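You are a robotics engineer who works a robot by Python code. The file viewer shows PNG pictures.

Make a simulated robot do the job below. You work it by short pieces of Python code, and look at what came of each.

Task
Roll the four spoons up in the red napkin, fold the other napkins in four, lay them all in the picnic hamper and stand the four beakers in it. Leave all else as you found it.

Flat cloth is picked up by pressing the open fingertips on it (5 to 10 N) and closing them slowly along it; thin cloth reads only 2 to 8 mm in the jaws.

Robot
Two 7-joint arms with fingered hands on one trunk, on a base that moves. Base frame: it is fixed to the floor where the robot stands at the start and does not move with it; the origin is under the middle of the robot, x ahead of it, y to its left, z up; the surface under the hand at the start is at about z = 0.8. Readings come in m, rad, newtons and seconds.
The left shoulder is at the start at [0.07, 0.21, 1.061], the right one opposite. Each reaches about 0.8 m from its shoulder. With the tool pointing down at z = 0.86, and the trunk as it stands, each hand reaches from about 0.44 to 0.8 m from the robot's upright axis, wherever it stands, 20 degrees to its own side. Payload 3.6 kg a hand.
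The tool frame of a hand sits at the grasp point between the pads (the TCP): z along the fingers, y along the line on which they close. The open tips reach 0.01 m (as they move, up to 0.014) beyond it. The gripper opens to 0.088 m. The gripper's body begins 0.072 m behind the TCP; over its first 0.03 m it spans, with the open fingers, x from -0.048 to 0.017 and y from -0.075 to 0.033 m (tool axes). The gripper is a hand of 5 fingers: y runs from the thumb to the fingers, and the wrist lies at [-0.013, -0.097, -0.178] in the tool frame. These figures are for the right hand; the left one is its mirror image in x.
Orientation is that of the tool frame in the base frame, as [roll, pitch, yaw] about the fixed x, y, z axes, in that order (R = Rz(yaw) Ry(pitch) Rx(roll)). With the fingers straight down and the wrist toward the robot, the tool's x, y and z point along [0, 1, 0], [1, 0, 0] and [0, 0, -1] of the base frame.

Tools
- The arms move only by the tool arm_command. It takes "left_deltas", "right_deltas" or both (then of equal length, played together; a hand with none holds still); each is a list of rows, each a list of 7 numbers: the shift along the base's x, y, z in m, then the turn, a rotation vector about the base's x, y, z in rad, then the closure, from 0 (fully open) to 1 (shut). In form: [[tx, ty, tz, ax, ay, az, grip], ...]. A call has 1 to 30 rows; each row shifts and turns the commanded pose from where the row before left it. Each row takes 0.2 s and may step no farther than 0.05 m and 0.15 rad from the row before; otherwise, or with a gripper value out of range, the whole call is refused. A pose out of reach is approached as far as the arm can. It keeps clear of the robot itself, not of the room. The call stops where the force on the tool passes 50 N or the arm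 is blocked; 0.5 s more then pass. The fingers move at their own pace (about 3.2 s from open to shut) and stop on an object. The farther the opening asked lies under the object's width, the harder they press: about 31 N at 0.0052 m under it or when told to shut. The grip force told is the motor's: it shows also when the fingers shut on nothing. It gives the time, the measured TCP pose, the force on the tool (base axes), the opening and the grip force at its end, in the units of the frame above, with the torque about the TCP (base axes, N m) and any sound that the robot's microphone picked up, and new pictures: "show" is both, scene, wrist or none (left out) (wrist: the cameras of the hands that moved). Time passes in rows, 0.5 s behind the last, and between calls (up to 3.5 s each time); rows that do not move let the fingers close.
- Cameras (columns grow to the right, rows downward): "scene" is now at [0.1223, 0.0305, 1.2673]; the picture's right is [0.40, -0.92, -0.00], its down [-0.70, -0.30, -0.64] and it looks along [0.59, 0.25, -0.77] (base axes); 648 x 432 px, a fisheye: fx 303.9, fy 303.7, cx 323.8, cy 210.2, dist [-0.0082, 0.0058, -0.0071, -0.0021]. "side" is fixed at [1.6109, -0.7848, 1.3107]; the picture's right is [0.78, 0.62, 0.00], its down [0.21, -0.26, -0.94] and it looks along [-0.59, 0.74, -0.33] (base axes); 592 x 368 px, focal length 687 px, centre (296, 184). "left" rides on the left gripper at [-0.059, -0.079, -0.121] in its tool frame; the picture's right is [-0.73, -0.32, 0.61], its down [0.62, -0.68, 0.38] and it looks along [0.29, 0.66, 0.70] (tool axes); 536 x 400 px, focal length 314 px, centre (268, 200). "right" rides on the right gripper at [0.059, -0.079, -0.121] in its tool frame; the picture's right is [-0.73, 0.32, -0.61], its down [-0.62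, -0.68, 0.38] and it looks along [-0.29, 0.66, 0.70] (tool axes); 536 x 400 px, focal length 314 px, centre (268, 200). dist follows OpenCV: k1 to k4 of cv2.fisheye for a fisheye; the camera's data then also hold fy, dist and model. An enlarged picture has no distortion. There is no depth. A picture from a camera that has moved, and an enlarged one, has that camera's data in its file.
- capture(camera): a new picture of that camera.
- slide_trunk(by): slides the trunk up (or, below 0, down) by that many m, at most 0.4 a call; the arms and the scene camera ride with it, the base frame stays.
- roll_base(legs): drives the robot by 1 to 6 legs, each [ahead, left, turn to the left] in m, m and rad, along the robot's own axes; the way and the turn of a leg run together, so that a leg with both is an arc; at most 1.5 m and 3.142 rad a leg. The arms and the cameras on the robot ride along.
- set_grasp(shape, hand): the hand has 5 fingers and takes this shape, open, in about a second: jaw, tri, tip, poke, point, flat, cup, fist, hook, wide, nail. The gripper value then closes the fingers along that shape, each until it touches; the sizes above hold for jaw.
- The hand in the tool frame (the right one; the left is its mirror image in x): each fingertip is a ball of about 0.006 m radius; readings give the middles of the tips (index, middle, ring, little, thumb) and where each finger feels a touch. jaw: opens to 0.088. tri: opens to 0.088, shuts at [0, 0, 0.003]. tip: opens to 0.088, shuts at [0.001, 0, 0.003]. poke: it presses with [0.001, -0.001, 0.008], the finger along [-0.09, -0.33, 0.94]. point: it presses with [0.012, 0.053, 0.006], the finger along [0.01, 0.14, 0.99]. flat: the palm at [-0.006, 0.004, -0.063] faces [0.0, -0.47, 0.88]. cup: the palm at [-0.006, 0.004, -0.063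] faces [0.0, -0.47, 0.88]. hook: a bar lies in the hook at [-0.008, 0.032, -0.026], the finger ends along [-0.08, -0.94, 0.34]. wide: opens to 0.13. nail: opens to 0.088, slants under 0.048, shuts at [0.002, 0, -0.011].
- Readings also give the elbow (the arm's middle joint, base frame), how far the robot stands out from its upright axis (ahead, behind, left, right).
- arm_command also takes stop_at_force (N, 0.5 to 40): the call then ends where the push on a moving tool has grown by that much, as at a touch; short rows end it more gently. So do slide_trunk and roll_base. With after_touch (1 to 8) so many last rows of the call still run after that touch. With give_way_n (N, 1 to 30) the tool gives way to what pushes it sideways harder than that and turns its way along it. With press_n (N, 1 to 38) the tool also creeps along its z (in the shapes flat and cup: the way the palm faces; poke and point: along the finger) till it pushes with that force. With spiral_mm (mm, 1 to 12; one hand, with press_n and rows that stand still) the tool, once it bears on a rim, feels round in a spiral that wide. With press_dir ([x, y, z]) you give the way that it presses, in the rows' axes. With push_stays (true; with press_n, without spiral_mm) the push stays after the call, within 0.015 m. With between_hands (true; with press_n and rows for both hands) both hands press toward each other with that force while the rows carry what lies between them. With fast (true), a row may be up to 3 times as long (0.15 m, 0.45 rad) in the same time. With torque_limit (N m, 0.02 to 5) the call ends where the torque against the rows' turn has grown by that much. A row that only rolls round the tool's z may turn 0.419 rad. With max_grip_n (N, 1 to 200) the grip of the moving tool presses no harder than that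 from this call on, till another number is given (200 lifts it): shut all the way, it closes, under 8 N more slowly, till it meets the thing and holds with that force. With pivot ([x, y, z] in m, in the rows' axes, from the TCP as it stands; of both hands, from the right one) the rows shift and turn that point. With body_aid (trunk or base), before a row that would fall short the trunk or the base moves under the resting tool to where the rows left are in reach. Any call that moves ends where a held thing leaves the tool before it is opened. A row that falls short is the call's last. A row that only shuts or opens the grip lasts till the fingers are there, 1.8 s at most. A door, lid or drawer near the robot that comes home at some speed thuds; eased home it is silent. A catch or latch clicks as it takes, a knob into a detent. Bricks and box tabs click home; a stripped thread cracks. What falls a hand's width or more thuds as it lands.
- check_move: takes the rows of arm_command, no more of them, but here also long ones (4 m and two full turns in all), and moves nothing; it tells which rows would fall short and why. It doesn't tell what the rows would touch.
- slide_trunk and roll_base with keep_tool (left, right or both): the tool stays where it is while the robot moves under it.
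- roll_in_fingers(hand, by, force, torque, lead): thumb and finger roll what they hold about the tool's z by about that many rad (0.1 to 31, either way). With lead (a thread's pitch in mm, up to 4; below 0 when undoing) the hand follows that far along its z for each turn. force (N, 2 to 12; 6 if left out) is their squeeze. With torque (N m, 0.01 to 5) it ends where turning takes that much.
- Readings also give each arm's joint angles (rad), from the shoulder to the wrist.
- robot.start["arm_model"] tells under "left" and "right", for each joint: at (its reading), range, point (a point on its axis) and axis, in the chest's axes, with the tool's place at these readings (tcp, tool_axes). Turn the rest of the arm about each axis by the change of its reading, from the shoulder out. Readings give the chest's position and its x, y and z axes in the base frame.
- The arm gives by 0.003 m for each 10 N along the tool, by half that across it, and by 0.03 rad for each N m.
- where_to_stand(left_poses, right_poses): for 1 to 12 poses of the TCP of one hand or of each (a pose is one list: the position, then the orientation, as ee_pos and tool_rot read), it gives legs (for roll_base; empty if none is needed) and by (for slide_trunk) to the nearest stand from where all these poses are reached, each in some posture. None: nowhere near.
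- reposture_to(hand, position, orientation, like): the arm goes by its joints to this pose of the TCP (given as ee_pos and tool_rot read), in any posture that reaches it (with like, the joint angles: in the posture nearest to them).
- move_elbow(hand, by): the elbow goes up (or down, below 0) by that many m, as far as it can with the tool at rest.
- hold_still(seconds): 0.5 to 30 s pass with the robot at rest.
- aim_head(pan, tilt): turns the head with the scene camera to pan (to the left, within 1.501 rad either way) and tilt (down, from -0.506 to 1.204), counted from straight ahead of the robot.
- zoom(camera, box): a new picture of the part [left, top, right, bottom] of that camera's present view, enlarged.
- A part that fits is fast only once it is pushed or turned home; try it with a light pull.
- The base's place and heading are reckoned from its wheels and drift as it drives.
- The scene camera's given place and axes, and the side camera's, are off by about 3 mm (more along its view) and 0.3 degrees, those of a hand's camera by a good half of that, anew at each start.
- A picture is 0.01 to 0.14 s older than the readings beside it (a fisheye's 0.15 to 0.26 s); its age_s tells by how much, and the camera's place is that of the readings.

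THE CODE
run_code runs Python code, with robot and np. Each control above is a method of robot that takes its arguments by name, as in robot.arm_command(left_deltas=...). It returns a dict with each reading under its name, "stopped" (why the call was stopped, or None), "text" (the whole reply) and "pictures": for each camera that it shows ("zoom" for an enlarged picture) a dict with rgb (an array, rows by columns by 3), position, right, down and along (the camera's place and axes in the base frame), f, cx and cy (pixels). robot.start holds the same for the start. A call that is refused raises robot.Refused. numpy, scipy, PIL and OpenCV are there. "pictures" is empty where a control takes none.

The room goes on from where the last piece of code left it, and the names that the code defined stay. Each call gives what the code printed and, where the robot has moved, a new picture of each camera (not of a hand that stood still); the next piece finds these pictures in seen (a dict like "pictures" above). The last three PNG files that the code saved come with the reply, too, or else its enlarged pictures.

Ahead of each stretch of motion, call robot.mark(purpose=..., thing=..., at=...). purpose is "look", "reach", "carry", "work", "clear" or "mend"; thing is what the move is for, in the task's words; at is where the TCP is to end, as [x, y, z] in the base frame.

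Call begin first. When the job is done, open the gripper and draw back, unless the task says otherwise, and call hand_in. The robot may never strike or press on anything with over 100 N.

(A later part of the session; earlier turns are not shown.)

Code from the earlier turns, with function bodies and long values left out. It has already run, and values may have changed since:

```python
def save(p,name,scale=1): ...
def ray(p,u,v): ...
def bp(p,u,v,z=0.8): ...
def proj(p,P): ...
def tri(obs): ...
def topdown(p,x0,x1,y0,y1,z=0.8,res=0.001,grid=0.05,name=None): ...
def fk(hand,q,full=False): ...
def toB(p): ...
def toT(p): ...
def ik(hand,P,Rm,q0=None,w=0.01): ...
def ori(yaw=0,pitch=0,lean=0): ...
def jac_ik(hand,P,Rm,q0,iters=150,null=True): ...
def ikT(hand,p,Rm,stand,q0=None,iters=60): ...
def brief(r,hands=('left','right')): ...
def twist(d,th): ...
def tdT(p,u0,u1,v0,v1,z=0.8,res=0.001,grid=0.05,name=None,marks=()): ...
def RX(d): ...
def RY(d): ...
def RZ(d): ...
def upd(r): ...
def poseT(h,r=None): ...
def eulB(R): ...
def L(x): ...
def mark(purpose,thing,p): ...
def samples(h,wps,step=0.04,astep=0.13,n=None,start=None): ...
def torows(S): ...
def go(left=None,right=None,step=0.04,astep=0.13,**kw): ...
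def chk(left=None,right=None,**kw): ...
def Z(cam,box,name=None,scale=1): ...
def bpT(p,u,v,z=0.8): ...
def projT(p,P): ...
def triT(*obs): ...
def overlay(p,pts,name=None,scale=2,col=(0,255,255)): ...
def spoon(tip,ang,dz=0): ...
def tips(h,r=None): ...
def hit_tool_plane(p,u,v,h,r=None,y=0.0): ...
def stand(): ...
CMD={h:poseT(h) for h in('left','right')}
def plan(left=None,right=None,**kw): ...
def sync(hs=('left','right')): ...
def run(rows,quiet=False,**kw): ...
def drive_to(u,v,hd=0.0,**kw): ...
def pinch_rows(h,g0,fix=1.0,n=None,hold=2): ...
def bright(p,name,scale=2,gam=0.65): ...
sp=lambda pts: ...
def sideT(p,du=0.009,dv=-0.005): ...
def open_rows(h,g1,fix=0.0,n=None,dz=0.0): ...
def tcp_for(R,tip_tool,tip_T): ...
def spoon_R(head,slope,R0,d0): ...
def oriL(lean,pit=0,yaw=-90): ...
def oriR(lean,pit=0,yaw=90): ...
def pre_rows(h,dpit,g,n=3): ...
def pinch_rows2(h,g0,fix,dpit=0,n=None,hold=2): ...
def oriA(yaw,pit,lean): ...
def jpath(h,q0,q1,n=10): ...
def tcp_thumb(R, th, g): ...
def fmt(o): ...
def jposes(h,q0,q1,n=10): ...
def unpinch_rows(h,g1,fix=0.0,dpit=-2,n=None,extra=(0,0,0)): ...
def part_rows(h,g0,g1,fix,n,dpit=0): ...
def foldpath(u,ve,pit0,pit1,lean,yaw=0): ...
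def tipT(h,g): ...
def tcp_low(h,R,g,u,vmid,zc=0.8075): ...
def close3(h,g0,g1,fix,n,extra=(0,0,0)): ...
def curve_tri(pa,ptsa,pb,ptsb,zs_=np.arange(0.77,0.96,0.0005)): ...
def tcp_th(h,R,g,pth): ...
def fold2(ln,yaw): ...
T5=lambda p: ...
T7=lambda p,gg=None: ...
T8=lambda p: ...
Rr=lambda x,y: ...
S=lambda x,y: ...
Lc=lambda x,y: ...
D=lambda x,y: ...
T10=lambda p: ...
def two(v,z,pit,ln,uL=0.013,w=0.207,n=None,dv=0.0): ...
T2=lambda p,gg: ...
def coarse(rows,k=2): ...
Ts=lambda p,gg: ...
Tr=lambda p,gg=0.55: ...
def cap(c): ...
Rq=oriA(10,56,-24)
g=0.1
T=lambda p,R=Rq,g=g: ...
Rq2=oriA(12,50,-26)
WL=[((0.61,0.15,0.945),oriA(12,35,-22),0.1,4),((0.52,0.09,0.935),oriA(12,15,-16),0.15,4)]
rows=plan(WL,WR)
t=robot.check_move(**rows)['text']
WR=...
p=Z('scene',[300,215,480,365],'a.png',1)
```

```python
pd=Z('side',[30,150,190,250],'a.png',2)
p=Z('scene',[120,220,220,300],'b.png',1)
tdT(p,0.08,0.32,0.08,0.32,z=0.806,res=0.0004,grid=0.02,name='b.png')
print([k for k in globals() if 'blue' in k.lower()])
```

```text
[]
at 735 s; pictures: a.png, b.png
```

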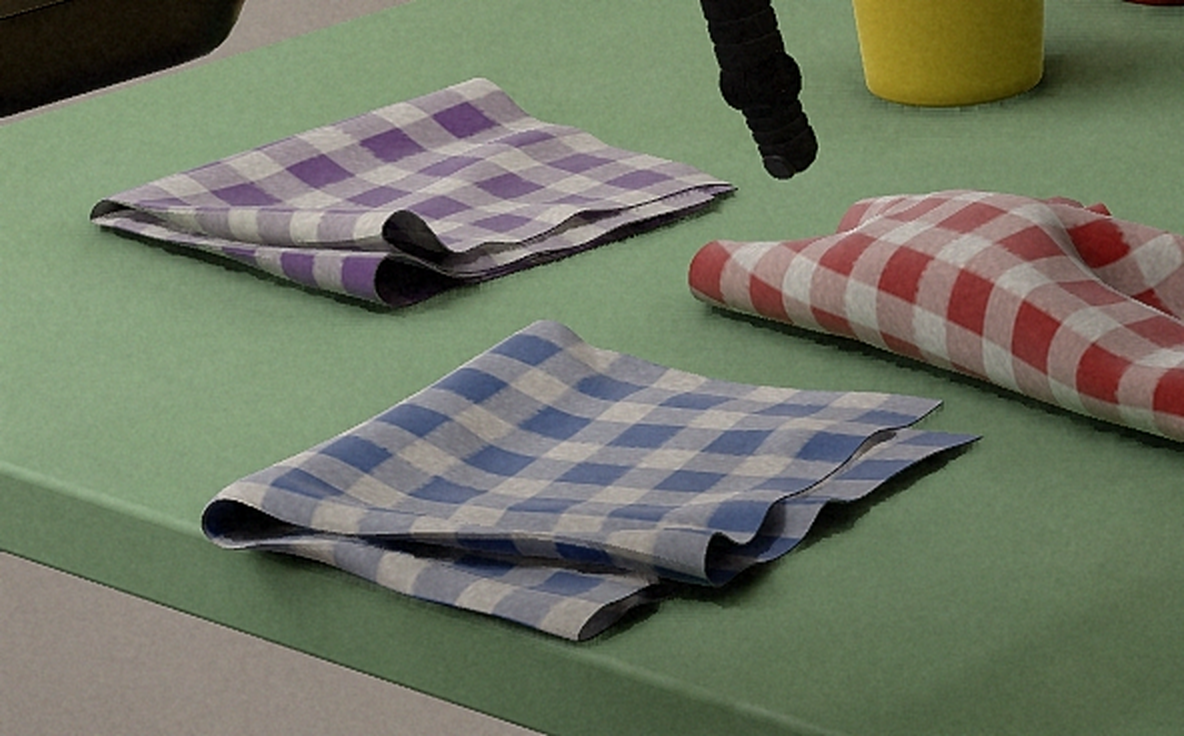

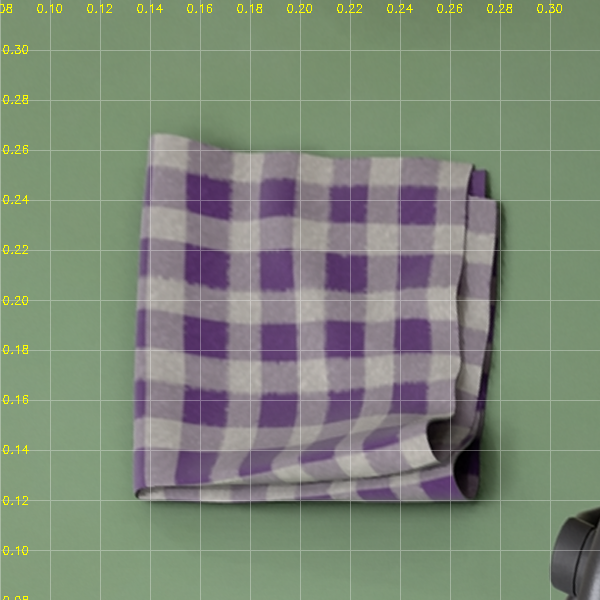

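```python
def b(x,y,z): return bpT(pd,x/2,y/2,z).round(3)
print('purple near-left',b(93,222,0.804),'scene says (0.135,0.121)')
print('purple near-right',b(380,303,0.803),'scene says (0.268,0.120)')
print('purple far-right',b(737,189,0.804),'scene says (0.28,0.245)')
print('table edge',b(300,557,0.80),b(700,682,0.80))
print('blue near-left',b(205,528,0.810), b(225,548,0.802))
print('blue bottom near-right',b(578,637,0.803))
print('blue top near-right loop',b(704,560,0.812), b(712,533,0.819))
print('blue top far-right',b(943,402,0.808),'bottom far-right',b(982,436,0.802))
print('blue far-left top',b(540,320,0.82))
p=Z('scene',[190,260,290,360],'b.png',1)
tdT(p,0.3,0.55,-0.04,0.2,z=0.806,res=0.0004,grid=0.02,name='b.png')
```

```text
purple near-left [0.116 0.143 0.804] scene says (0.135,0.121)
purple near-right [0.245 0.144 0.803] scene says (0.268,0.120)
purple far-right [0.257 0.274 0.804] scene says (0.28,0.245)
table edge [0.374 0.008 0.8  ] [0.52 0.01 0.8 ]
blue near-left [ 0.358 -0.008  0.81 ] [ 0.357 -0.001  0.802]
blue bottom near-right [0.479 0.008 0.803]
blue top near-right loop [0.485 0.045 0.812] [0.487 0.047 0.819]
blue top far-right [0.45  0.167 0.808] bottom far-right [0.466 0.165 0.802]
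blue far-left top [0.332 0.129 0.82 ]
at 735 s; pictures: b.png
```

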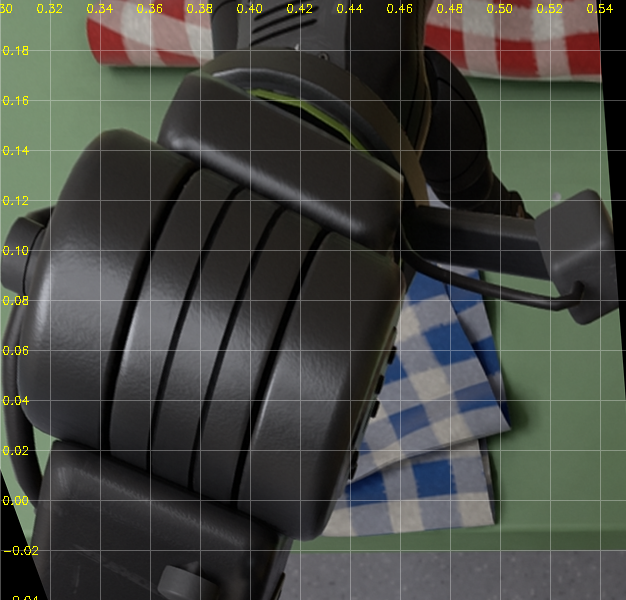

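```python
def chk(h,p,R,st,q0=None):
    res=ikT(h,np.array(p),R,st,q0)
    return res
for st in [(0.68,-0.18,0,1.21),(0.68,-0.18,0,1.10),(0.68,-0.18,np.radians(-10),1.15),(0.70,-0.17,0,1.10)]:
    print(st)
    for h,ln in (('right',14),('left',-20)):
        q=None
        for p,pit in (((0.77,0.39,1.08),0),((0.77,0.385,0.95),-10),((0.77,0.495,0.835),-22),((0.77,0.52,0.845),-8)):
            res=chk(h,p,oriA(0,pit,ln),st,q); q=res[0]
            print('  ',h,p,pit,res[0].round(2),'err',round(float(res[1]),3),round(float(res[2]),3),'margin',round(float(res[3]),2),res[4].round(2))
print(robot.start['text'][:1500] if 'text' in robot.start else robot.start.keys())
```

```text
(0.68, -0.18, 0, 1.21)
   right (0.77, 0.39, 1.08) 0 [ 1.92  0.69 -1.89  1.83  1.25 -0.96  1.37] err 0.0 0.0 margin 0.45 [1.07 0.13 1.29]
   right (0.77, 0.385, 0.95) -10 [ 1.65  0.63 -1.92  1.68  1.21 -0.87  1.33] err 0.0 0.0 margin 0.54 [1.05 0.15 1.22]
   right (0.77, 0.495, 0.835) -22 [ 1.29  0.09 -1.73  0.4   1.75 -0.91  0.39] err 0.013 0.009 margin 0.37 [0.89 0.18 1.12]
   right (0.77, 0.52, 0.845) -8 [ 1.29  0.15 -1.7   0.54  1.55 -0.69  0.52] err 0.0 0.0 margin 0.5 [0.91 0.18 1.12]
   left (0.77, 0.39, 1.08) 0 [ 1.89  0.21 -1.88  1.57  1.23 -0.93  1.68] err 0.0 0.0 margin 0.48 [0.43 0.18 1.3 ]
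   left (0.77, 0.385, 0.95) -10 [ 1.61  0.17 -1.89  1.41  1.19 -0.86  1.6 ] err 0.0 0.0 margin 0.55 [0.45 0.2  1.21]
   left (0.77, 0.495, 0.835) -22 [ 1.25 -0.16 -1.74  0.41  1.66 -0.83  0.74] err 0.053 0.029 margin 0.24 [0.55 0.17 1.11]
   left (0.77, 0.52, 0.845) -8 [ 1.26 -0.17 -1.87  0.41  1.58 -0.6   0.82] err 0.041 0.02 margin 0.23 [0.55 0.17 1.11]
(0.68, -0.18, 0, 1.1)
   right (0.77, 0.39, 1.08) 0 [ 2.22  0.63 -1.97  1.71  1.6  -1.    1.2 ] err 0.0 0.0 margin 0.41 [1.05 0.11 1.25]
   right (0.77, 0.385, 0.95) -10 [ 1.96  0.63 -1.99  1.71  1.51 -0.94  1.24] err 0.0 0.0 margin 0.48 [1.05 0.14 1.19]
   right (0.77, 0.495, 0.835) -22 [ 1.53  0.17 -1.87  0.61  1.89 -1.04  0.51] err 0.0 0.0 margin 0.37 [0.92 0.2  1.08]
   right (0.77, 0.52, 0.845) -8 [ 1.54  0.29 -1.83  0.86  1.6  -0.81  0.72] err 0.0 0.0 margin 0.6 [0.95 0.19 1.09]
   left (0.77, 0.39, 1.08) 0 [ 2.14  0.18 -1.89  1.45  1.59 -0.96  1.48] err 0.0 0.0 margin 0.46 [0.44 0.15 1.26]
   left (0.77, 0.385, 0.95) -10 [ 1.89  0.17 -1.93  1.45  1.51 -0.9   1.51] err 0.0 0.0 margin 0.52 [0.44 0.18 1.19]
   left (0.77, 0.495, 0.835) -22 [ 1.43 -0.34 -1.71  0.07  1.82 -1.04  0.54] err 0.024 0.019 margin 0.04 [0.6  0.17 1.06]
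   left (0.77, 0.52, 0.845) -8 [ 1.42 -0.36 -1.64  0.04  1.65 -0.83  0.52] err 0.006 0.016 margin 0.01 [0.61 0.16 1.06]
(0.68, -0.18, np.float64(-0.17453292519943295), 1.15)
   right (0.77, 0.39, 1.08) 0 [ 2.09  0.66 -1.94  1.78  1.44 -0.98  1.29] err 0.0 0.0 margin 0.44 [1.06 0.12 1.27]
   right (0.77, 0.385, 0.95) -10 [ 1.82  0.63 -1.96  1.71  1.37 -0.9   1.29] err 0.0 0.0 margin 0.51 [1.05 0.15 1.2 ]
   right (0.77, 0.495, 0.835) -22 [ 1.41  0.09 -1.78  0.43  1.83 -1.01  0.41] err 0.0 0.0 margin 0.39 [0.89 0.19 1.09]
   right (0.77, 0.52, 0.845) -8 [ 1.43  0.25 -1.78  0.76  1.55 -0.76  0.67] err 0.0 0.0 margin 0.65 [0.94 0.19 1.1 ]
   left (0.77, 0.39, 1.08) 0 [ 2.04  0.2  -1.89  1.53  1.43 -0.94  1.58] err 0.0 0.0 margin 0.47 [0.44 0.17 1.28]
   left (0.77, 0.385, 0.95) -10 [ 1.77  0.18 -1.92  1.45  1.36 -0.88  1.57] err 0.0 0.0 margin 0.53 [0.44 0.19 1.2 ]
   left (0.77, 0.495, 0.835) -22 [ 1.34 -0.34 -1.66  0.06  1.74 -0.95  0.52] err 0.028 0.037 margin 0.02 [0.6  0.16 1.08]
   left (0.77, 0.52, 0.845) -8 [ 1.37 -0.17 -1.79  0.42  1.57 -0.71  0.8 ] err 0.019 0.013 margin 0.23 [0.55 0.18 1.09]
(0.7, -0.17, 0, 1.1)
   right (0.77, 0.39, 1.08) 0 [ 2.24  0.59 -1.98  1.74  1.6  -1.    1.27] err 0.0 0.0 margin 0.42 [1.06 0.12 1.26]
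   right (0.77, 0.385, 0.95) -10 [ 1.97  0.59 -2.    1.74  1.49 -0.94  1.31] err 0.0 0.0 margin 0.48 [1.06 0.15 1.19]
   right (0.77, 0.495, 0.835) -22 [ 1.55  0.18 -1.89  0.71  1.86 -1.01  0.61] err 0.0 0.0 margin 0.4 [0.94 0.21 1.09]
   right (0.77, 0.52, 0.845) -8 [ 1.56  0.29 -1.85  0.93  1.55 -0.81  0.82] err 0.0 0.0 margin 0.6 [0.97 0.2  1.09]
   left (0.77, 0.39, 1.08) 0 [ 2.17  0.25 -1.9   1.55  1.58 -0.95  1.5 ] err 0.0 0.0 margin 0.46 [0.44 0.16 1.26]
   left (0.77, 0.385, 0.95) -10 [ 1.92  0.24 -1.95  1.55  1.49 -0.89  1.55] err 0.0 0.0 margin 0.52 [0.44 0.19 1.19]
   left (0.77, 0.495, 0.835) -22 [ 1.46 -0.17 -1.73  0.36  1.78 -1.03  0.68] err 0.01 0.007 margin 0.23 [0.57 0.19 1.06]
   left (0.77, 0.52, 0.845) -8 [ 1.47 -0.1  -1.72  0.55  1.53 -0.82  0.83] err 0.0 0.0 margin 0.31 [0.55 0.2  1.06]
time_s: 0.0
left_ee_pos: [0.0891, 0.0945, 0.3803]
left_tool_rot: [-2.34, 0.32, 2.248]
left_contact_force: [0.0, 0.0, 0.0]
left_moment: [0.0, 0.0, 0.0]
left_gripper_width: 0.088
left_grasp_force: 0.0
left_shape: jaw
left_fingertips: [[-0.005, 0.0495, 0.0011], [0.0093, 0.0499, 0.0028], [0.0239, 0.0496, 0.0003], [0.036, 0.047, -0.0162], [-0.0008, -0.0497, 0.0012]]
left_joint angles: [-0.606, 0.106, -0.208, 1.361, 0.487, -0.648, 0.504]
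left_elbow: [-0.081, 0.237, 0.793]
right_ee_pos: [0.4999, -0.0398, 0.9541]
right_tool_rot: [-3.14, 0.002, 1.571]
right_contact_force: [0.0, 0.0, 0.0]
right_moment: [0.0, 0.0, 0.0]
right_gripper_width: 0.0877
right_grasp_force: 0.0
right_shape: jaw
right_fingertips: [[0.0054, 0.0495, 0.0019], [-0.009, 0.0504, 0.0028], [-0.0228, 0.0503, 0.0008], [-0.0363, 0.0475, -0.016], [0.0003, -0.0498, 0.0011]]
right_joint angles: [2.056, 0.489, -1.871, 1.99, 1.279, -1.292, 1.562]
right_elbow: [0.325, -0.33, 1.185]
trunk travel left (down, up): [-0.596, 0.344]
robot x, y, heading: [0.0033, -0.002, 0.001]
stands out: [0.56, 0.27, 0.3, 0.4]
chest position: [0.0013, -0.0, 1.0605]
chest axes: [[1.0, 0.0, -0.0013], [0.0, 1.0, 0.0], [0.0013, 0.0, 1.0]]
head pan, tilt: [0.407, 0.871]
at 735 s; pictures: none, as the robot has not moved
```

```python
p=Z('scene',[320,120,500,240],'a.png',2)
tdT(p,0.62,1.14,0.28,0.64,z=0.90,res=0.0005,grid=0.02,name='b.png')
pr=cap('right')
tdT(pr,0.62,1.0,0.28,0.64,z=0.81,res=0.0005,grid=0.02,name='c.png')
```

```text
at 735 s; pictures: a.png, b.png, c.png
```

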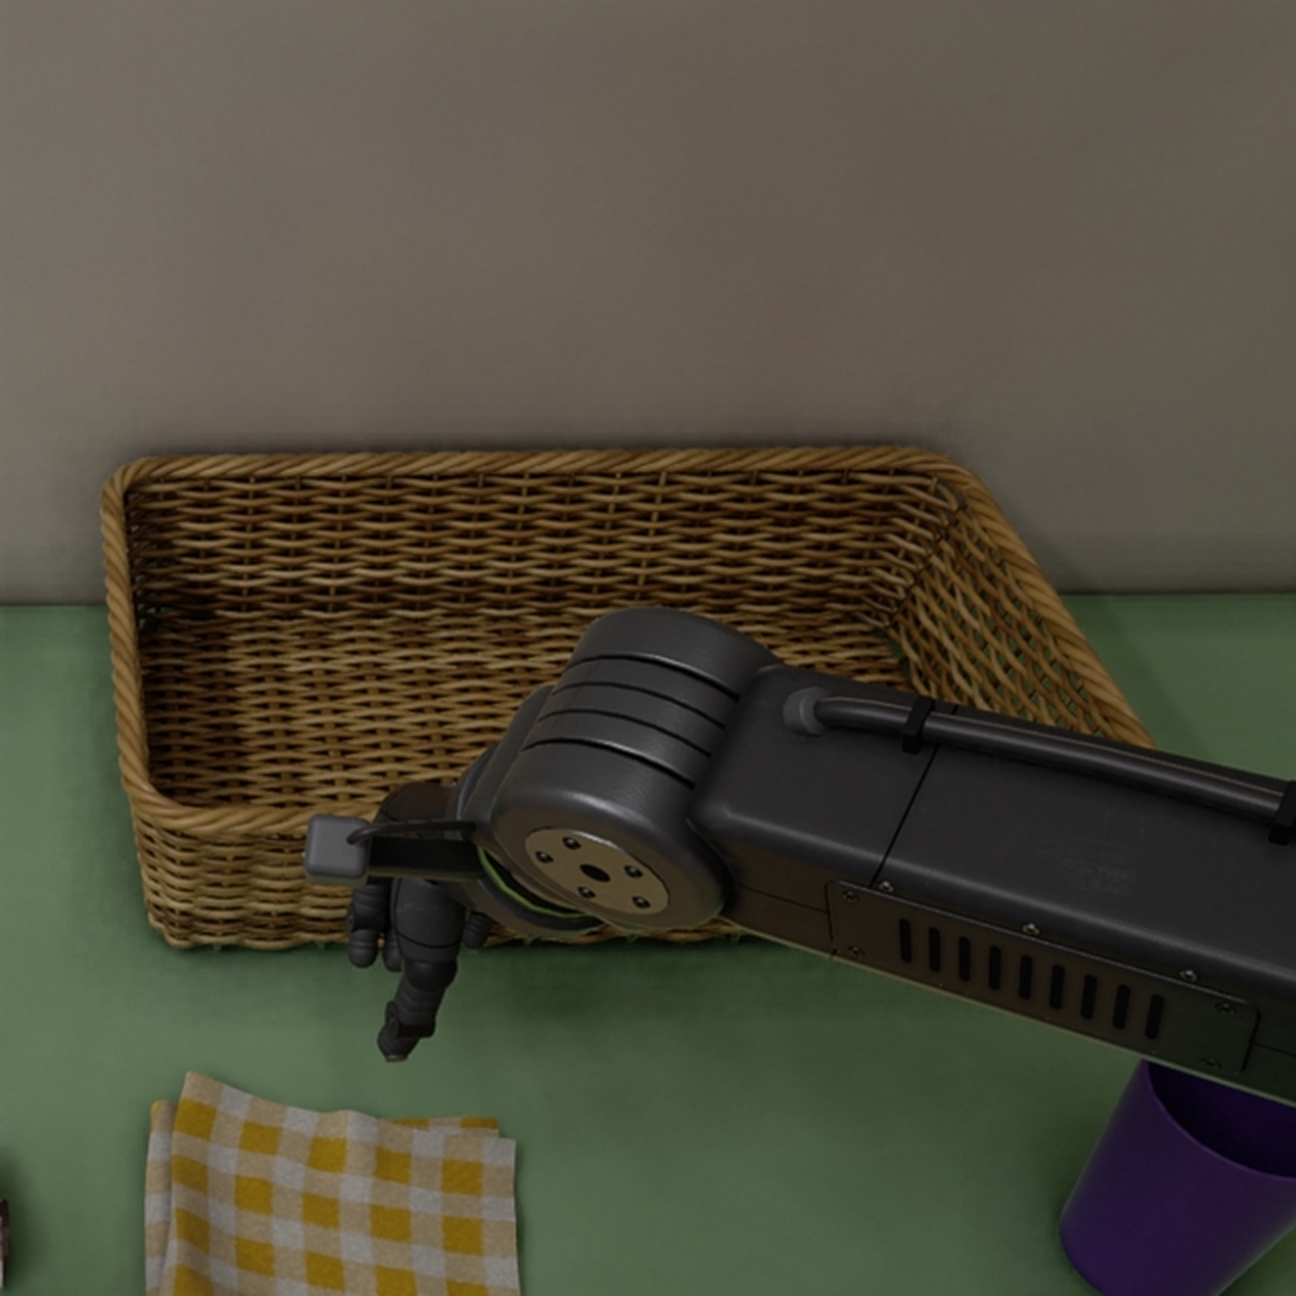

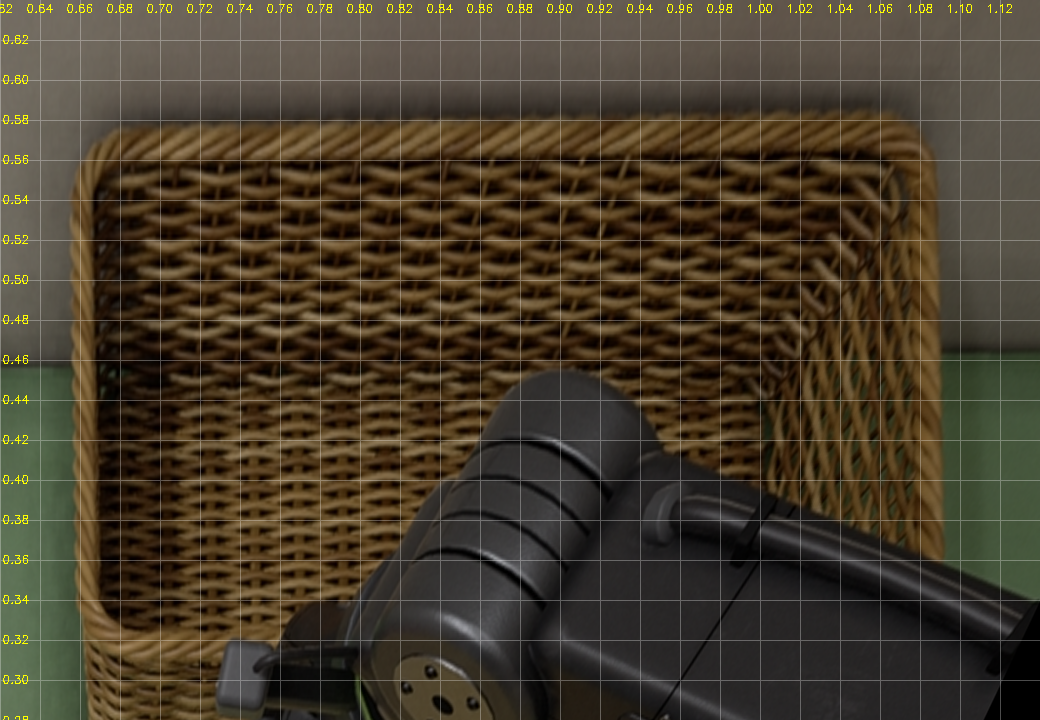

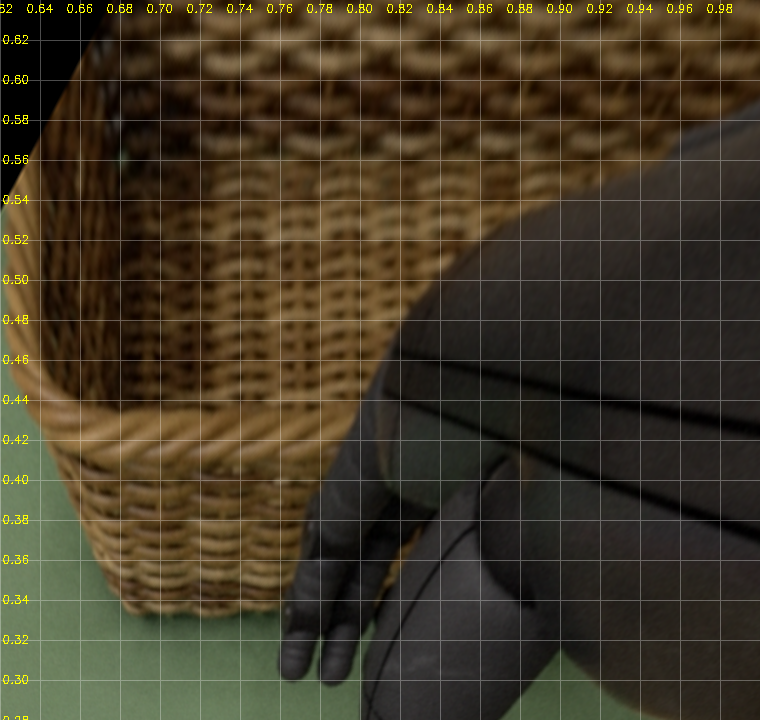

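```python
print('near rim, right cam at z=0.90:',bpT(pr,250,128,0.90).round(3),bpT(pr,290,150,0.90).round(3))
for z in (0.89,0.90,0.91,0.92):
    print(z,'scene near rim',bpT(p,250/2,820/2,z).round(3),'hand',bpT(pr,262,128,z).round(3),'| far rim scene',bpT(p,300/2,464/2,z).round(3),'hand',bpT(pr,440,40,z).round(3))
print('floor far edge',bpT(p,300/2,615/2,0.808).round(3),bpT(p,860/2,612/2,0.808).round(3),'floor right',bpT(p,905/2,660/2,0.808).round(3),'floor left',bpT(p,150/2,625/2,0.808).round(3))
print('outer bottom near',bpT(p,250/2,946/2,0.80).round(3),'wall',bpT(p,50/2,605/2,0.80).round(3),bpT(p,1200/2,595/2,0.80).round(3))
bright(pr,'a.png',2,0.7)
```

```text
near rim, right cam at z=0.90: [0.716 0.299 0.9  ] [0.742 0.304 0.9  ]
0.89 scene near rim [0.711 0.328 0.89 ] hand [0.722 0.314 0.89 ] | far rim scene [0.758 0.585 0.89 ] hand [0.848 0.627 0.89 ]
0.9 scene near rim [0.709 0.318 0.9  ] hand [0.722 0.304 0.9  ] | far rim scene [0.755 0.57  0.9  ] hand [0.838 0.594 0.9  ]
0.91 scene near rim [0.707 0.307 0.91 ] hand [0.721 0.294 0.91 ] | far rim scene [0.753 0.555 0.91 ] hand [0.828 0.56  0.91 ]
0.92 scene near rim [0.705 0.297 0.92 ] hand [0.721 0.284 0.92 ] | far rim scene [0.75 0.54 0.92] hand [0.818 0.527 0.92 ]
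floor far edge [0.765 0.567 0.808] [1.062 0.569 0.808] floor right [1.073 0.529 0.808] floor left [0.685 0.558 0.808]
outer bottom near [0.719 0.339 0.8  ] wall [0.632 0.586 0.8  ] [1.257 0.594 0.8  ]
at 735 s; pictures: a.png
```

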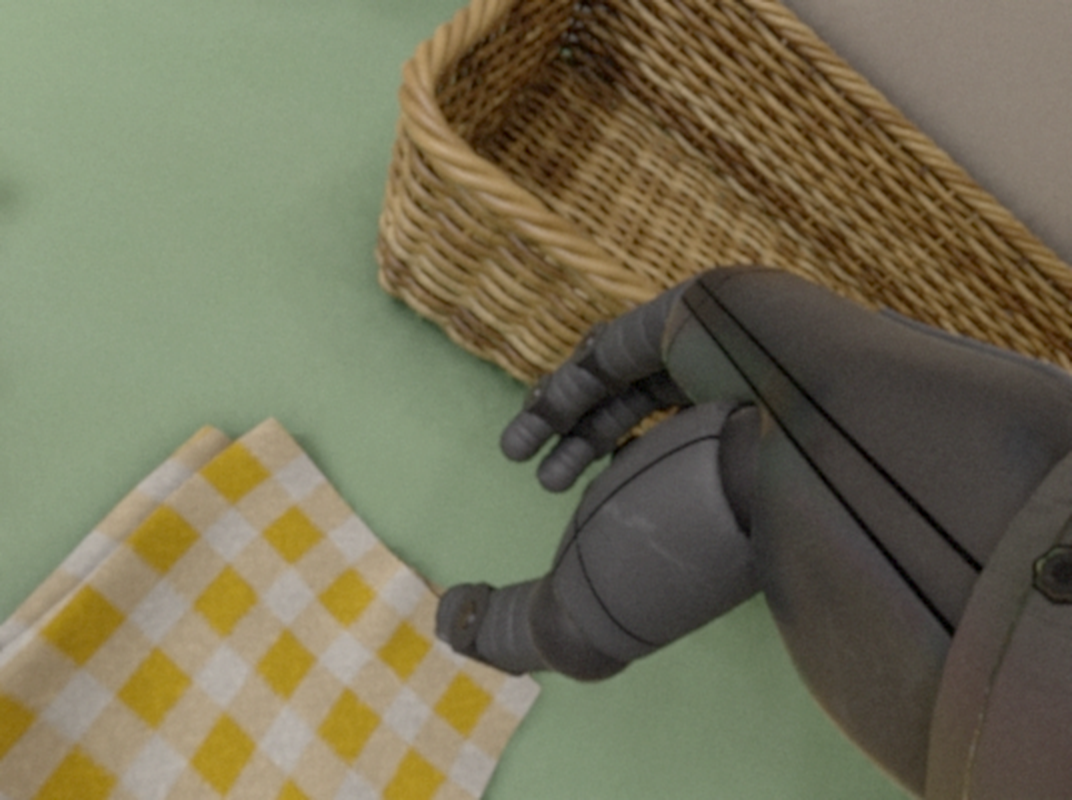

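```python
WL=[((0.47,0.08,0.90),oriA(-45,6,-6),0.3,8),((0.436,0.07,0.84),oriA(-100,1.5,0),0.35,8),((0.436,0.07,0.816),oriA(-103,1.5,0),0.35,2)]
WR=[((0.75,0.21,0.875),oriA(12,-2,4),0.5,8),((0.738,0.188,0.84),oriA(25,0.8,0),0.42,8),((0.738,0.188,0.816),oriA(25,0.8,0),0.42,2)]
z=0.811
WL2=[((0.436,0.07,z),oriA(-103+22,1.5,0),None,3),((0.436,0.068,z),oriA(-103+45,1.5,0),None,3),((0.436,0.047,z),oriA(-103+79,1.5,0),None,5)]
WR2=[((0.738,0.145,z),oriA(27,0.8,0),None,3),((0.738,0.10,z),oriA(29,0.8,0),None,3),((0.738,0.05,z),oriA(31.5,0.8,0),None,5)]
rows=plan(WL+WL2,WR+WR2);t=robot.check_move(**rows)['text'];print(t[:700])
```

```text
every row is in reach
left fingertips at the last pose, as now bent (base frame): [[0.595, -0.025, 0.809], [0.581, -0.02, 0.81], [0.569, -0.015, 0.812], [0.556, -0.013, 0.825], [0.562, -0.106, 0.807]]
right fingertips at the last pose, as now bent (base frame): [[0.858, -0.018, 0.808], [0.869, -0.01, 0.808], [0.88, 0.0, 0.811], [0.89, 0.008, 0.821], [0.891, -0.053, 0.808]]
at 735 s; pictures: scene, side
```

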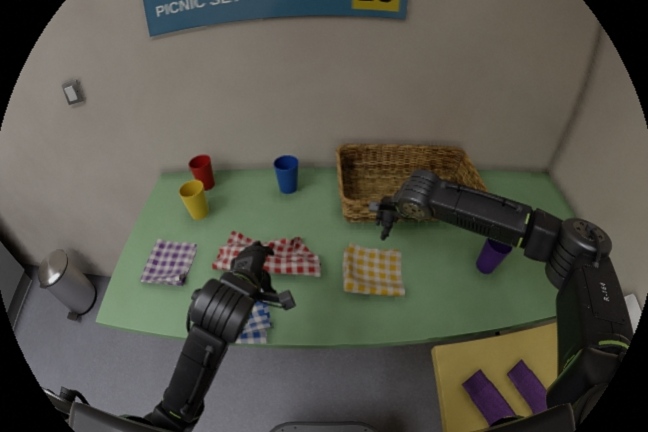

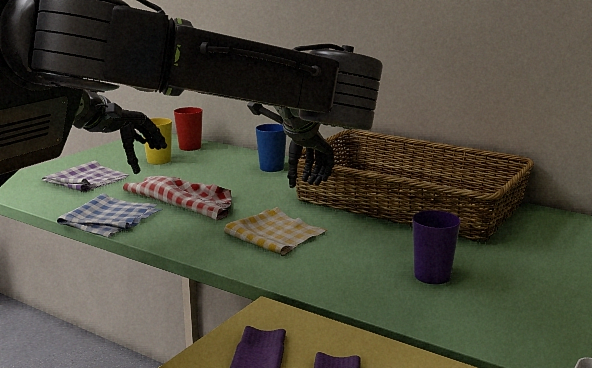

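```python
mark('reach','blue and yellow napkins',(0.738,0.188,0.812))
r=go(left=WL,right=WR)
mL0=np.array(r['left_moment']);mR0=np.array(r['right_moment']);fL0=np.array(r['left_contact_force']);fR0=np.array(r['right_contact_force'])
r=go(left=[(None,None,None,5)],right=[(None,None,None,5)],press_n=5)
sync()
print('L',np.array(r['left_moment'])-mL0,np.array(r['left_contact_force'])-fL0);print(tips('left'))
print('R',np.array(r['right_moment'])-mR0,np.array(r['right_contact_force'])-fR0);print(tips('right'))
pd=Z('side',[30,150,350,280],'a.png',2)
```

```text
t 739.9 stopped None base [0.7915, -0.4464, 1.663] chest z 1.2119
  left T [0.435 0.07  0.816] F [1.2, 1.5, 3.6] w 0.0591 g 0.1 q [0.609, 0.855, -0.934, 1.646, 1.644, -1.234, -1.326] elb [ 0.19 -0.14  1.04]
  right T [0.737 0.188 0.817] F [0.3, 0.5, -0.5] w 0.0502 g 0.0 q [1.155, 0.728, -1.709, 1.679, 0.641, -0.714, 0.937] elb [ 1.01 -0.06  1.11]
  > left joints allow a turn about the tool's z of: [2.443, -1.92]
  > right joints allow a turn about the tool's z of: [2.269, -0.349]
t 741.3 stopped None base [0.7915, -0.4464, 1.663] chest z 1.212
  left T [0.436 0.07  0.815] F [1.7, 1.5, 3.4] w 0.0591 g 0.1 q [0.609, 0.852, -0.935, 1.642, 1.642, -1.232, -1.328] elb [ 0.19 -0.14  1.04]
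  right T [0.737 0.188 0.811] F [0.5, 0.5, 6.8] w 0.0505 g 0.1 q [1.145, 0.717, -1.709, 1.656, 0.639, -0.705, 0.932] elb [ 1.01 -0.06  1.1 ]
  > left joints allow a turn about the tool's z of: [2.443, -1.92]
  > right joints allow a turn about the tool's z of: [2.269, -0.349]
L [-0.01  0.04 -0.01] [ 0.5  0.  -0.2]
[[0.469 0.057 0.814]
 [0.472 0.07  0.814]
 [0.475 0.084 0.816]
 [0.478 0.097 0.827]
 [0.403 0.078 0.811]]
R [-0.1  -0.13 -0.06] [0.2 0.  7.3]
[[0.719 0.215 0.808]
 [0.732 0.221 0.807]
 [0.745 0.226 0.81 ]
 [0.755 0.234 0.821]
 [0.751 0.16  0.808]]
at 741 s; pictures: scene, right, left, side, a.png
```

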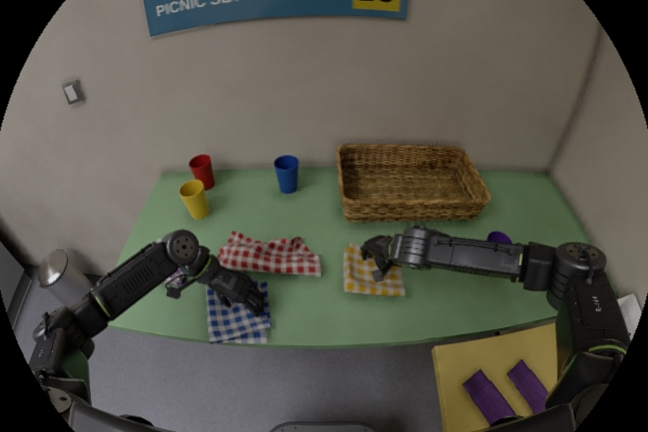

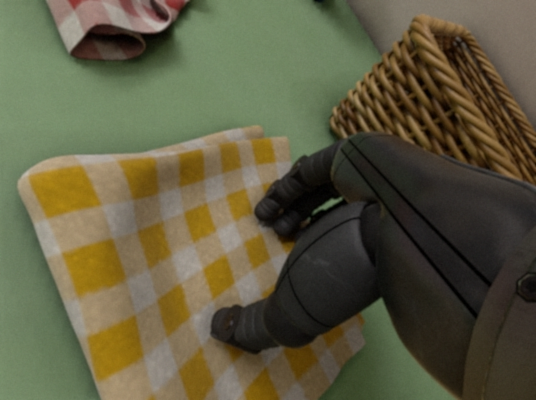

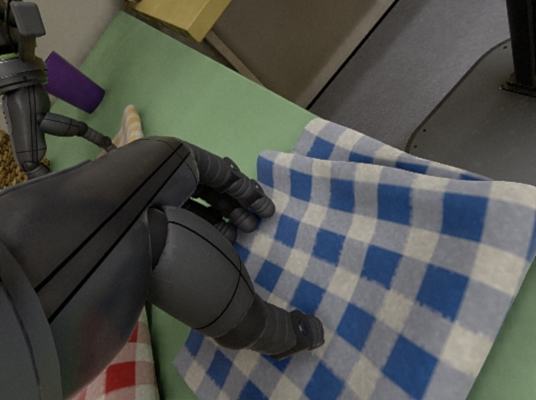

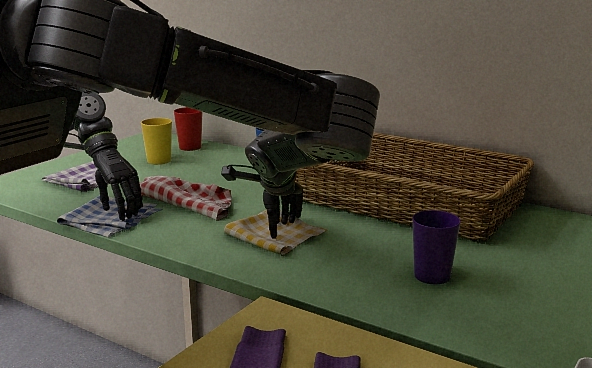

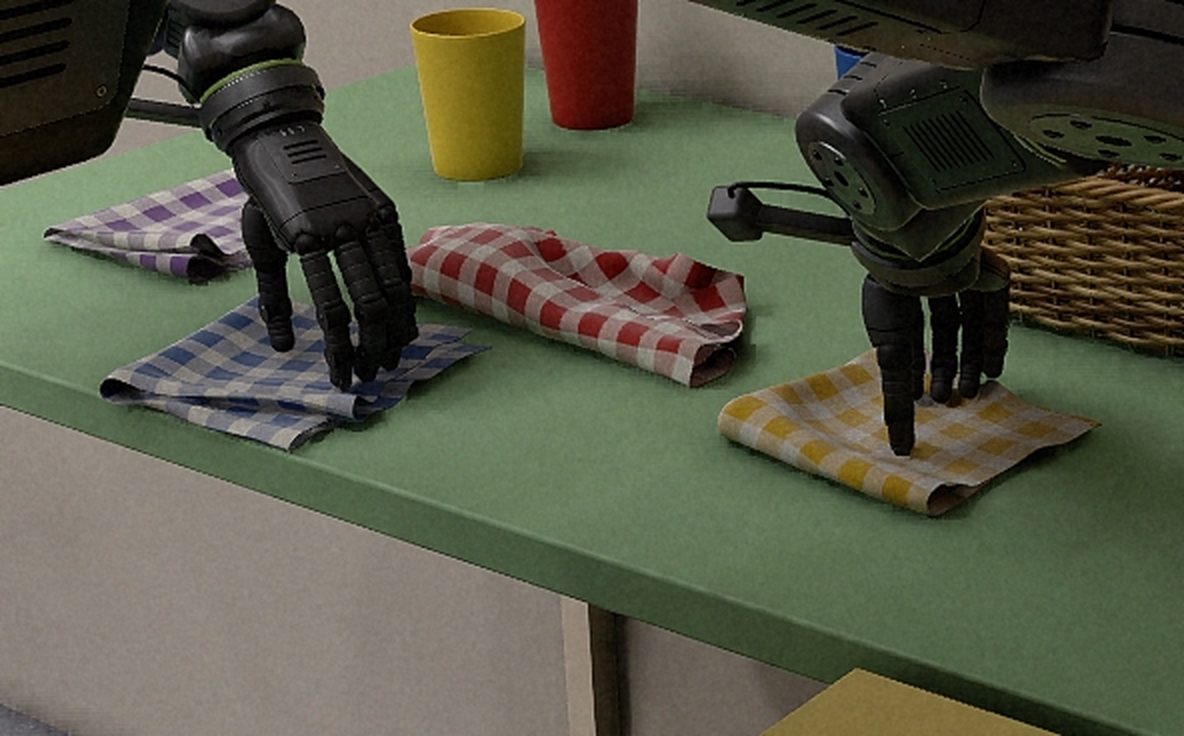

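```python
r=go(left=[((0.436,0.07,0.8115),oriA(-103,-0.5,0),None,2),(None,None,None,2)],press_n=8)
sync()
print('L',np.array(r['left_moment'])-mL0,np.array(r['left_contact_force'])-fL0);print(tips('left'))
```

```text
t 742.6 stopped None base [0.7915, -0.4464, 1.663] chest z 1.2119
  left T [0.437 0.07  0.812] F [1.3, 1.2, 5.8] w 0.0591 g 0.1 q [0.616, 0.848, -0.951, 1.655, 1.593, -1.227, -1.297] elb [ 0.19 -0.14  1.04]
  > left joints allow a turn about the tool's z of: [2.443, -1.92]
L [-0.03 -0.22 -0.01] [ 0.1 -0.3  2.2]
[[0.47  0.058 0.809]
 [0.473 0.071 0.809]
 [0.475 0.084 0.812]
 [0.479 0.097 0.822]
 [0.403 0.079 0.809]]
at 743 s; pictures: scene, left, side
```

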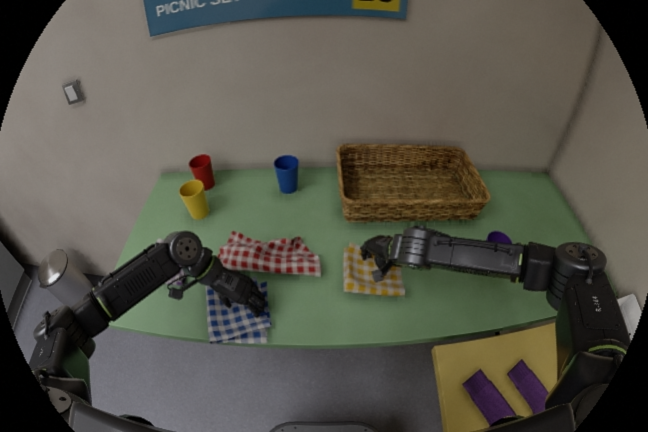

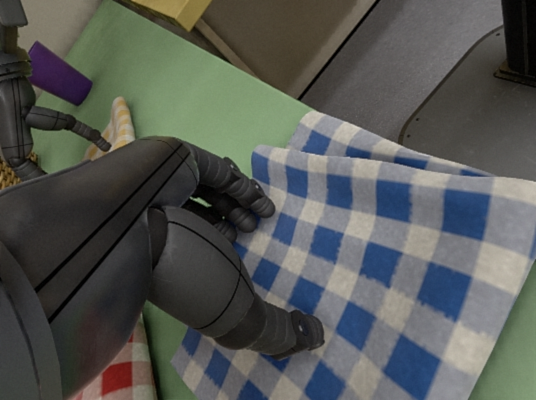

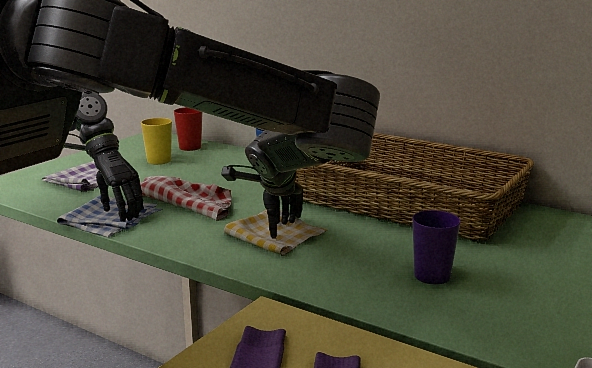

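```python
mark('carry','blue and yellow napkins',(0.738,0.10,0.811))
zl=CMD['left'][0][2]-0.0005; zr=CMD['right'][0][2]
pl=0.4
WL2=[((0.436,0.07,zl),oriA(-103,pl,0),None,2),((0.436,0.07,zl),oriA(-103+22,pl,0),None,4),((0.436,0.068,zl),oriA(-103+45,pl,0),None,4)]
WR2=[((0.738,0.186,zr),oriA(25,0.5,0),None,2),((0.738,0.145,zr),oriA(27,0.5,0),None,4),((0.738,0.10,zr),oriA(29,0.5,0),None,4)]
r=go(left=WL2,right=WR2,press_n=8)
sync()
print('L',np.array(r['left_moment'])-mL0,np.array(r['left_contact_force'])-fL0);print(tips('left'))
print('R',np.array(r['right_moment'])-mR0,np.array(r['right_contact_force'])-fR0);print(tips('right'))
pd=Z('side',[30,150,350,280],'a.png',2)
p=Z('scene',[180,230,440,380],'b.png',1)
tdT(p,0.3,0.85,-0.06,0.22,z=0.806,res=0.0005,grid=0.02,name='b.png')
```

```text
t 745.3 stopped None base [0.7915, -0.4464, 1.663] chest z 1.2119
  left T [0.436 0.068 0.812] F [1.0, 0.6, 7.2] w 0.0556 g 0.0 q [0.379, 0.988, -0.857, 1.948, 1.112, -0.806, -0.325] elb [ 0.16 -0.2   1.04]
  right T [0.738 0.101 0.811] F [-0.5, 2.5, 9.2] w 0.051 g 0.1 q [1.03, 0.867, -1.688, 1.977, 0.429, -0.817, 1.033] elb [ 1.04 -0.1   1.1 ]
  > left joints allow a turn about the tool's z of: [3.142, -1.222]
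  > right joints allow a turn about the tool's z of: [0.698, -0.524]
L [-0.03 -0.22  0.02] [-0.2 -0.9  3.6]
[[0.469 0.083 0.809]
 [0.461 0.094 0.809]
 [0.454 0.105 0.812]
 [0.447 0.117 0.823]
 [0.407 0.049 0.81 ]]
R [-0.02 -0.02 -0.01] [-0.8  2.   9.7]
[[0.718 0.127 0.808]
 [0.731 0.133 0.807]
 [0.744 0.139 0.81 ]
 [0.753 0.147 0.821]
 [0.753 0.071 0.808]]
at 745 s; pictures: scene, right, left, side, a.png, b.png
```

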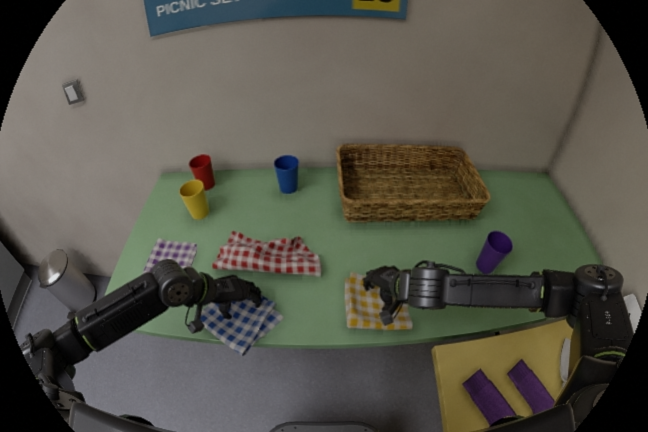

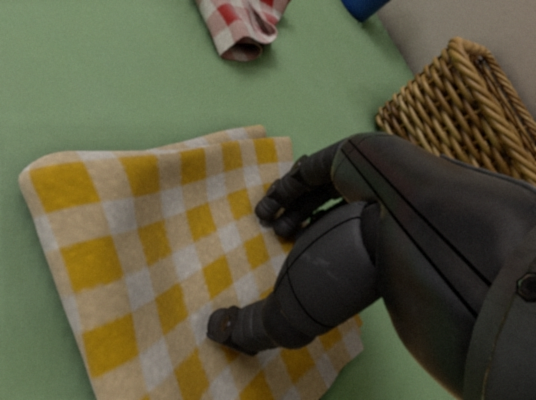

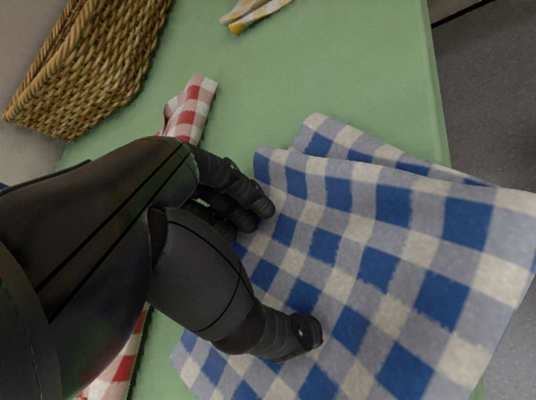

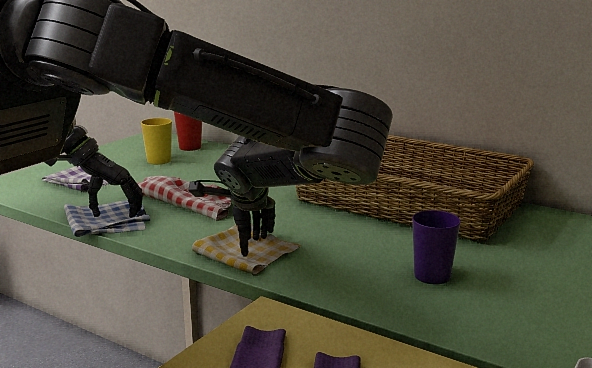

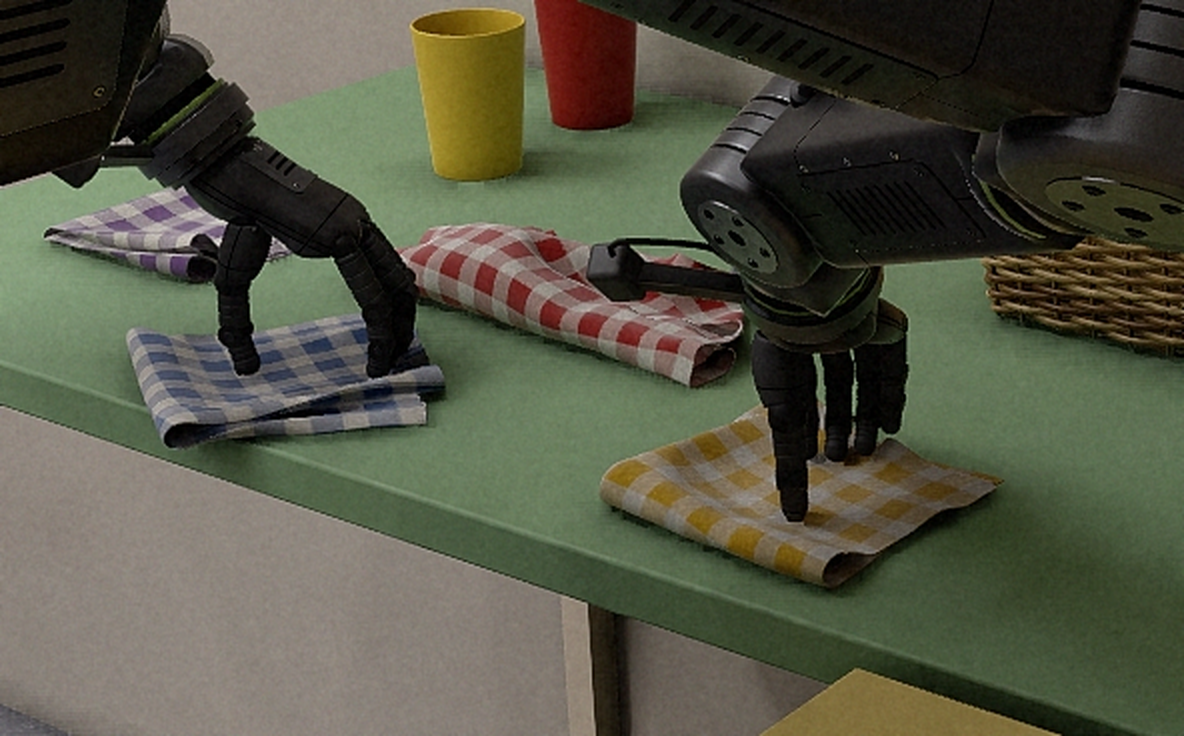

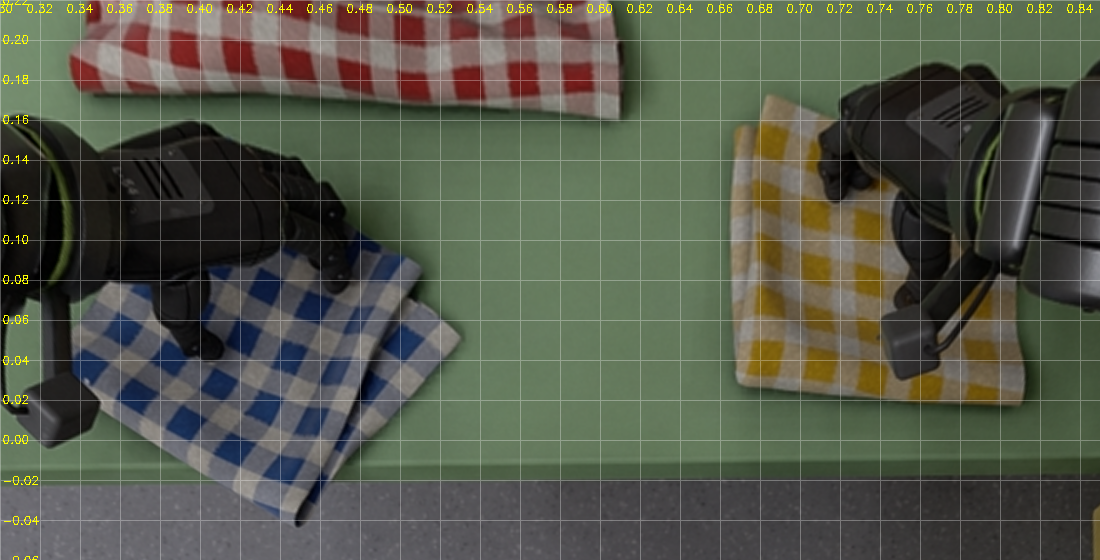

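```python
mark('carry','blue and yellow napkins',(0.738,0.045,0.811))
zl=CMD['left'][0][2]; zr=CMD['right'][0][2]
WL2=[((0.436,0.062,zl),oriA(-58+17,pl,0),None,3),((0.436,0.052,zl),oriA(-58+32,pl,0),None,3)]
WR2=[((0.738,0.07,zr),oriA(31.5,0.5,0),None,3),((0.738,0.044,zr),oriA(33.5,0.5,0),None,3)]
r=go(left=WL2,right=WR2,press_n=7)
sync()
pd=Z('side',[30,170,350,300],'a.png',2)
p=Z('scene',[180,240,440,390],'b.png',1)
tdT(p,0.3,0.85,-0.08,0.2,z=0.803,res=0.0005,grid=0.02,name='b.png')
```

```text
t 747.3 stopped None base [0.7915, -0.4464, 1.663] chest z 1.212
  left T [0.436 0.053 0.812] F [1.8, 1.1, 8.4] w 0.0351 g 0.6 q [0.117, 0.911, -0.684, 2.145, 0.461, -0.972, 0.494] elb [ 0.18 -0.24  1.01]
  right T [0.738 0.044 0.811] F [0.3, 1.3, 5.8] w 0.0348 g 1.2 q [0.949, 0.956, -1.698, 2.147, 0.314, -0.84, 1.042] elb [ 1.06 -0.12  1.09]
  > left joints allow a turn about the tool's z of: [3.84, -0.524]
  > right joints allow a turn about the tool's z of: [0.698, -0.698]
at 748 s; pictures: scene, right, left, side, a.png, b.png
```

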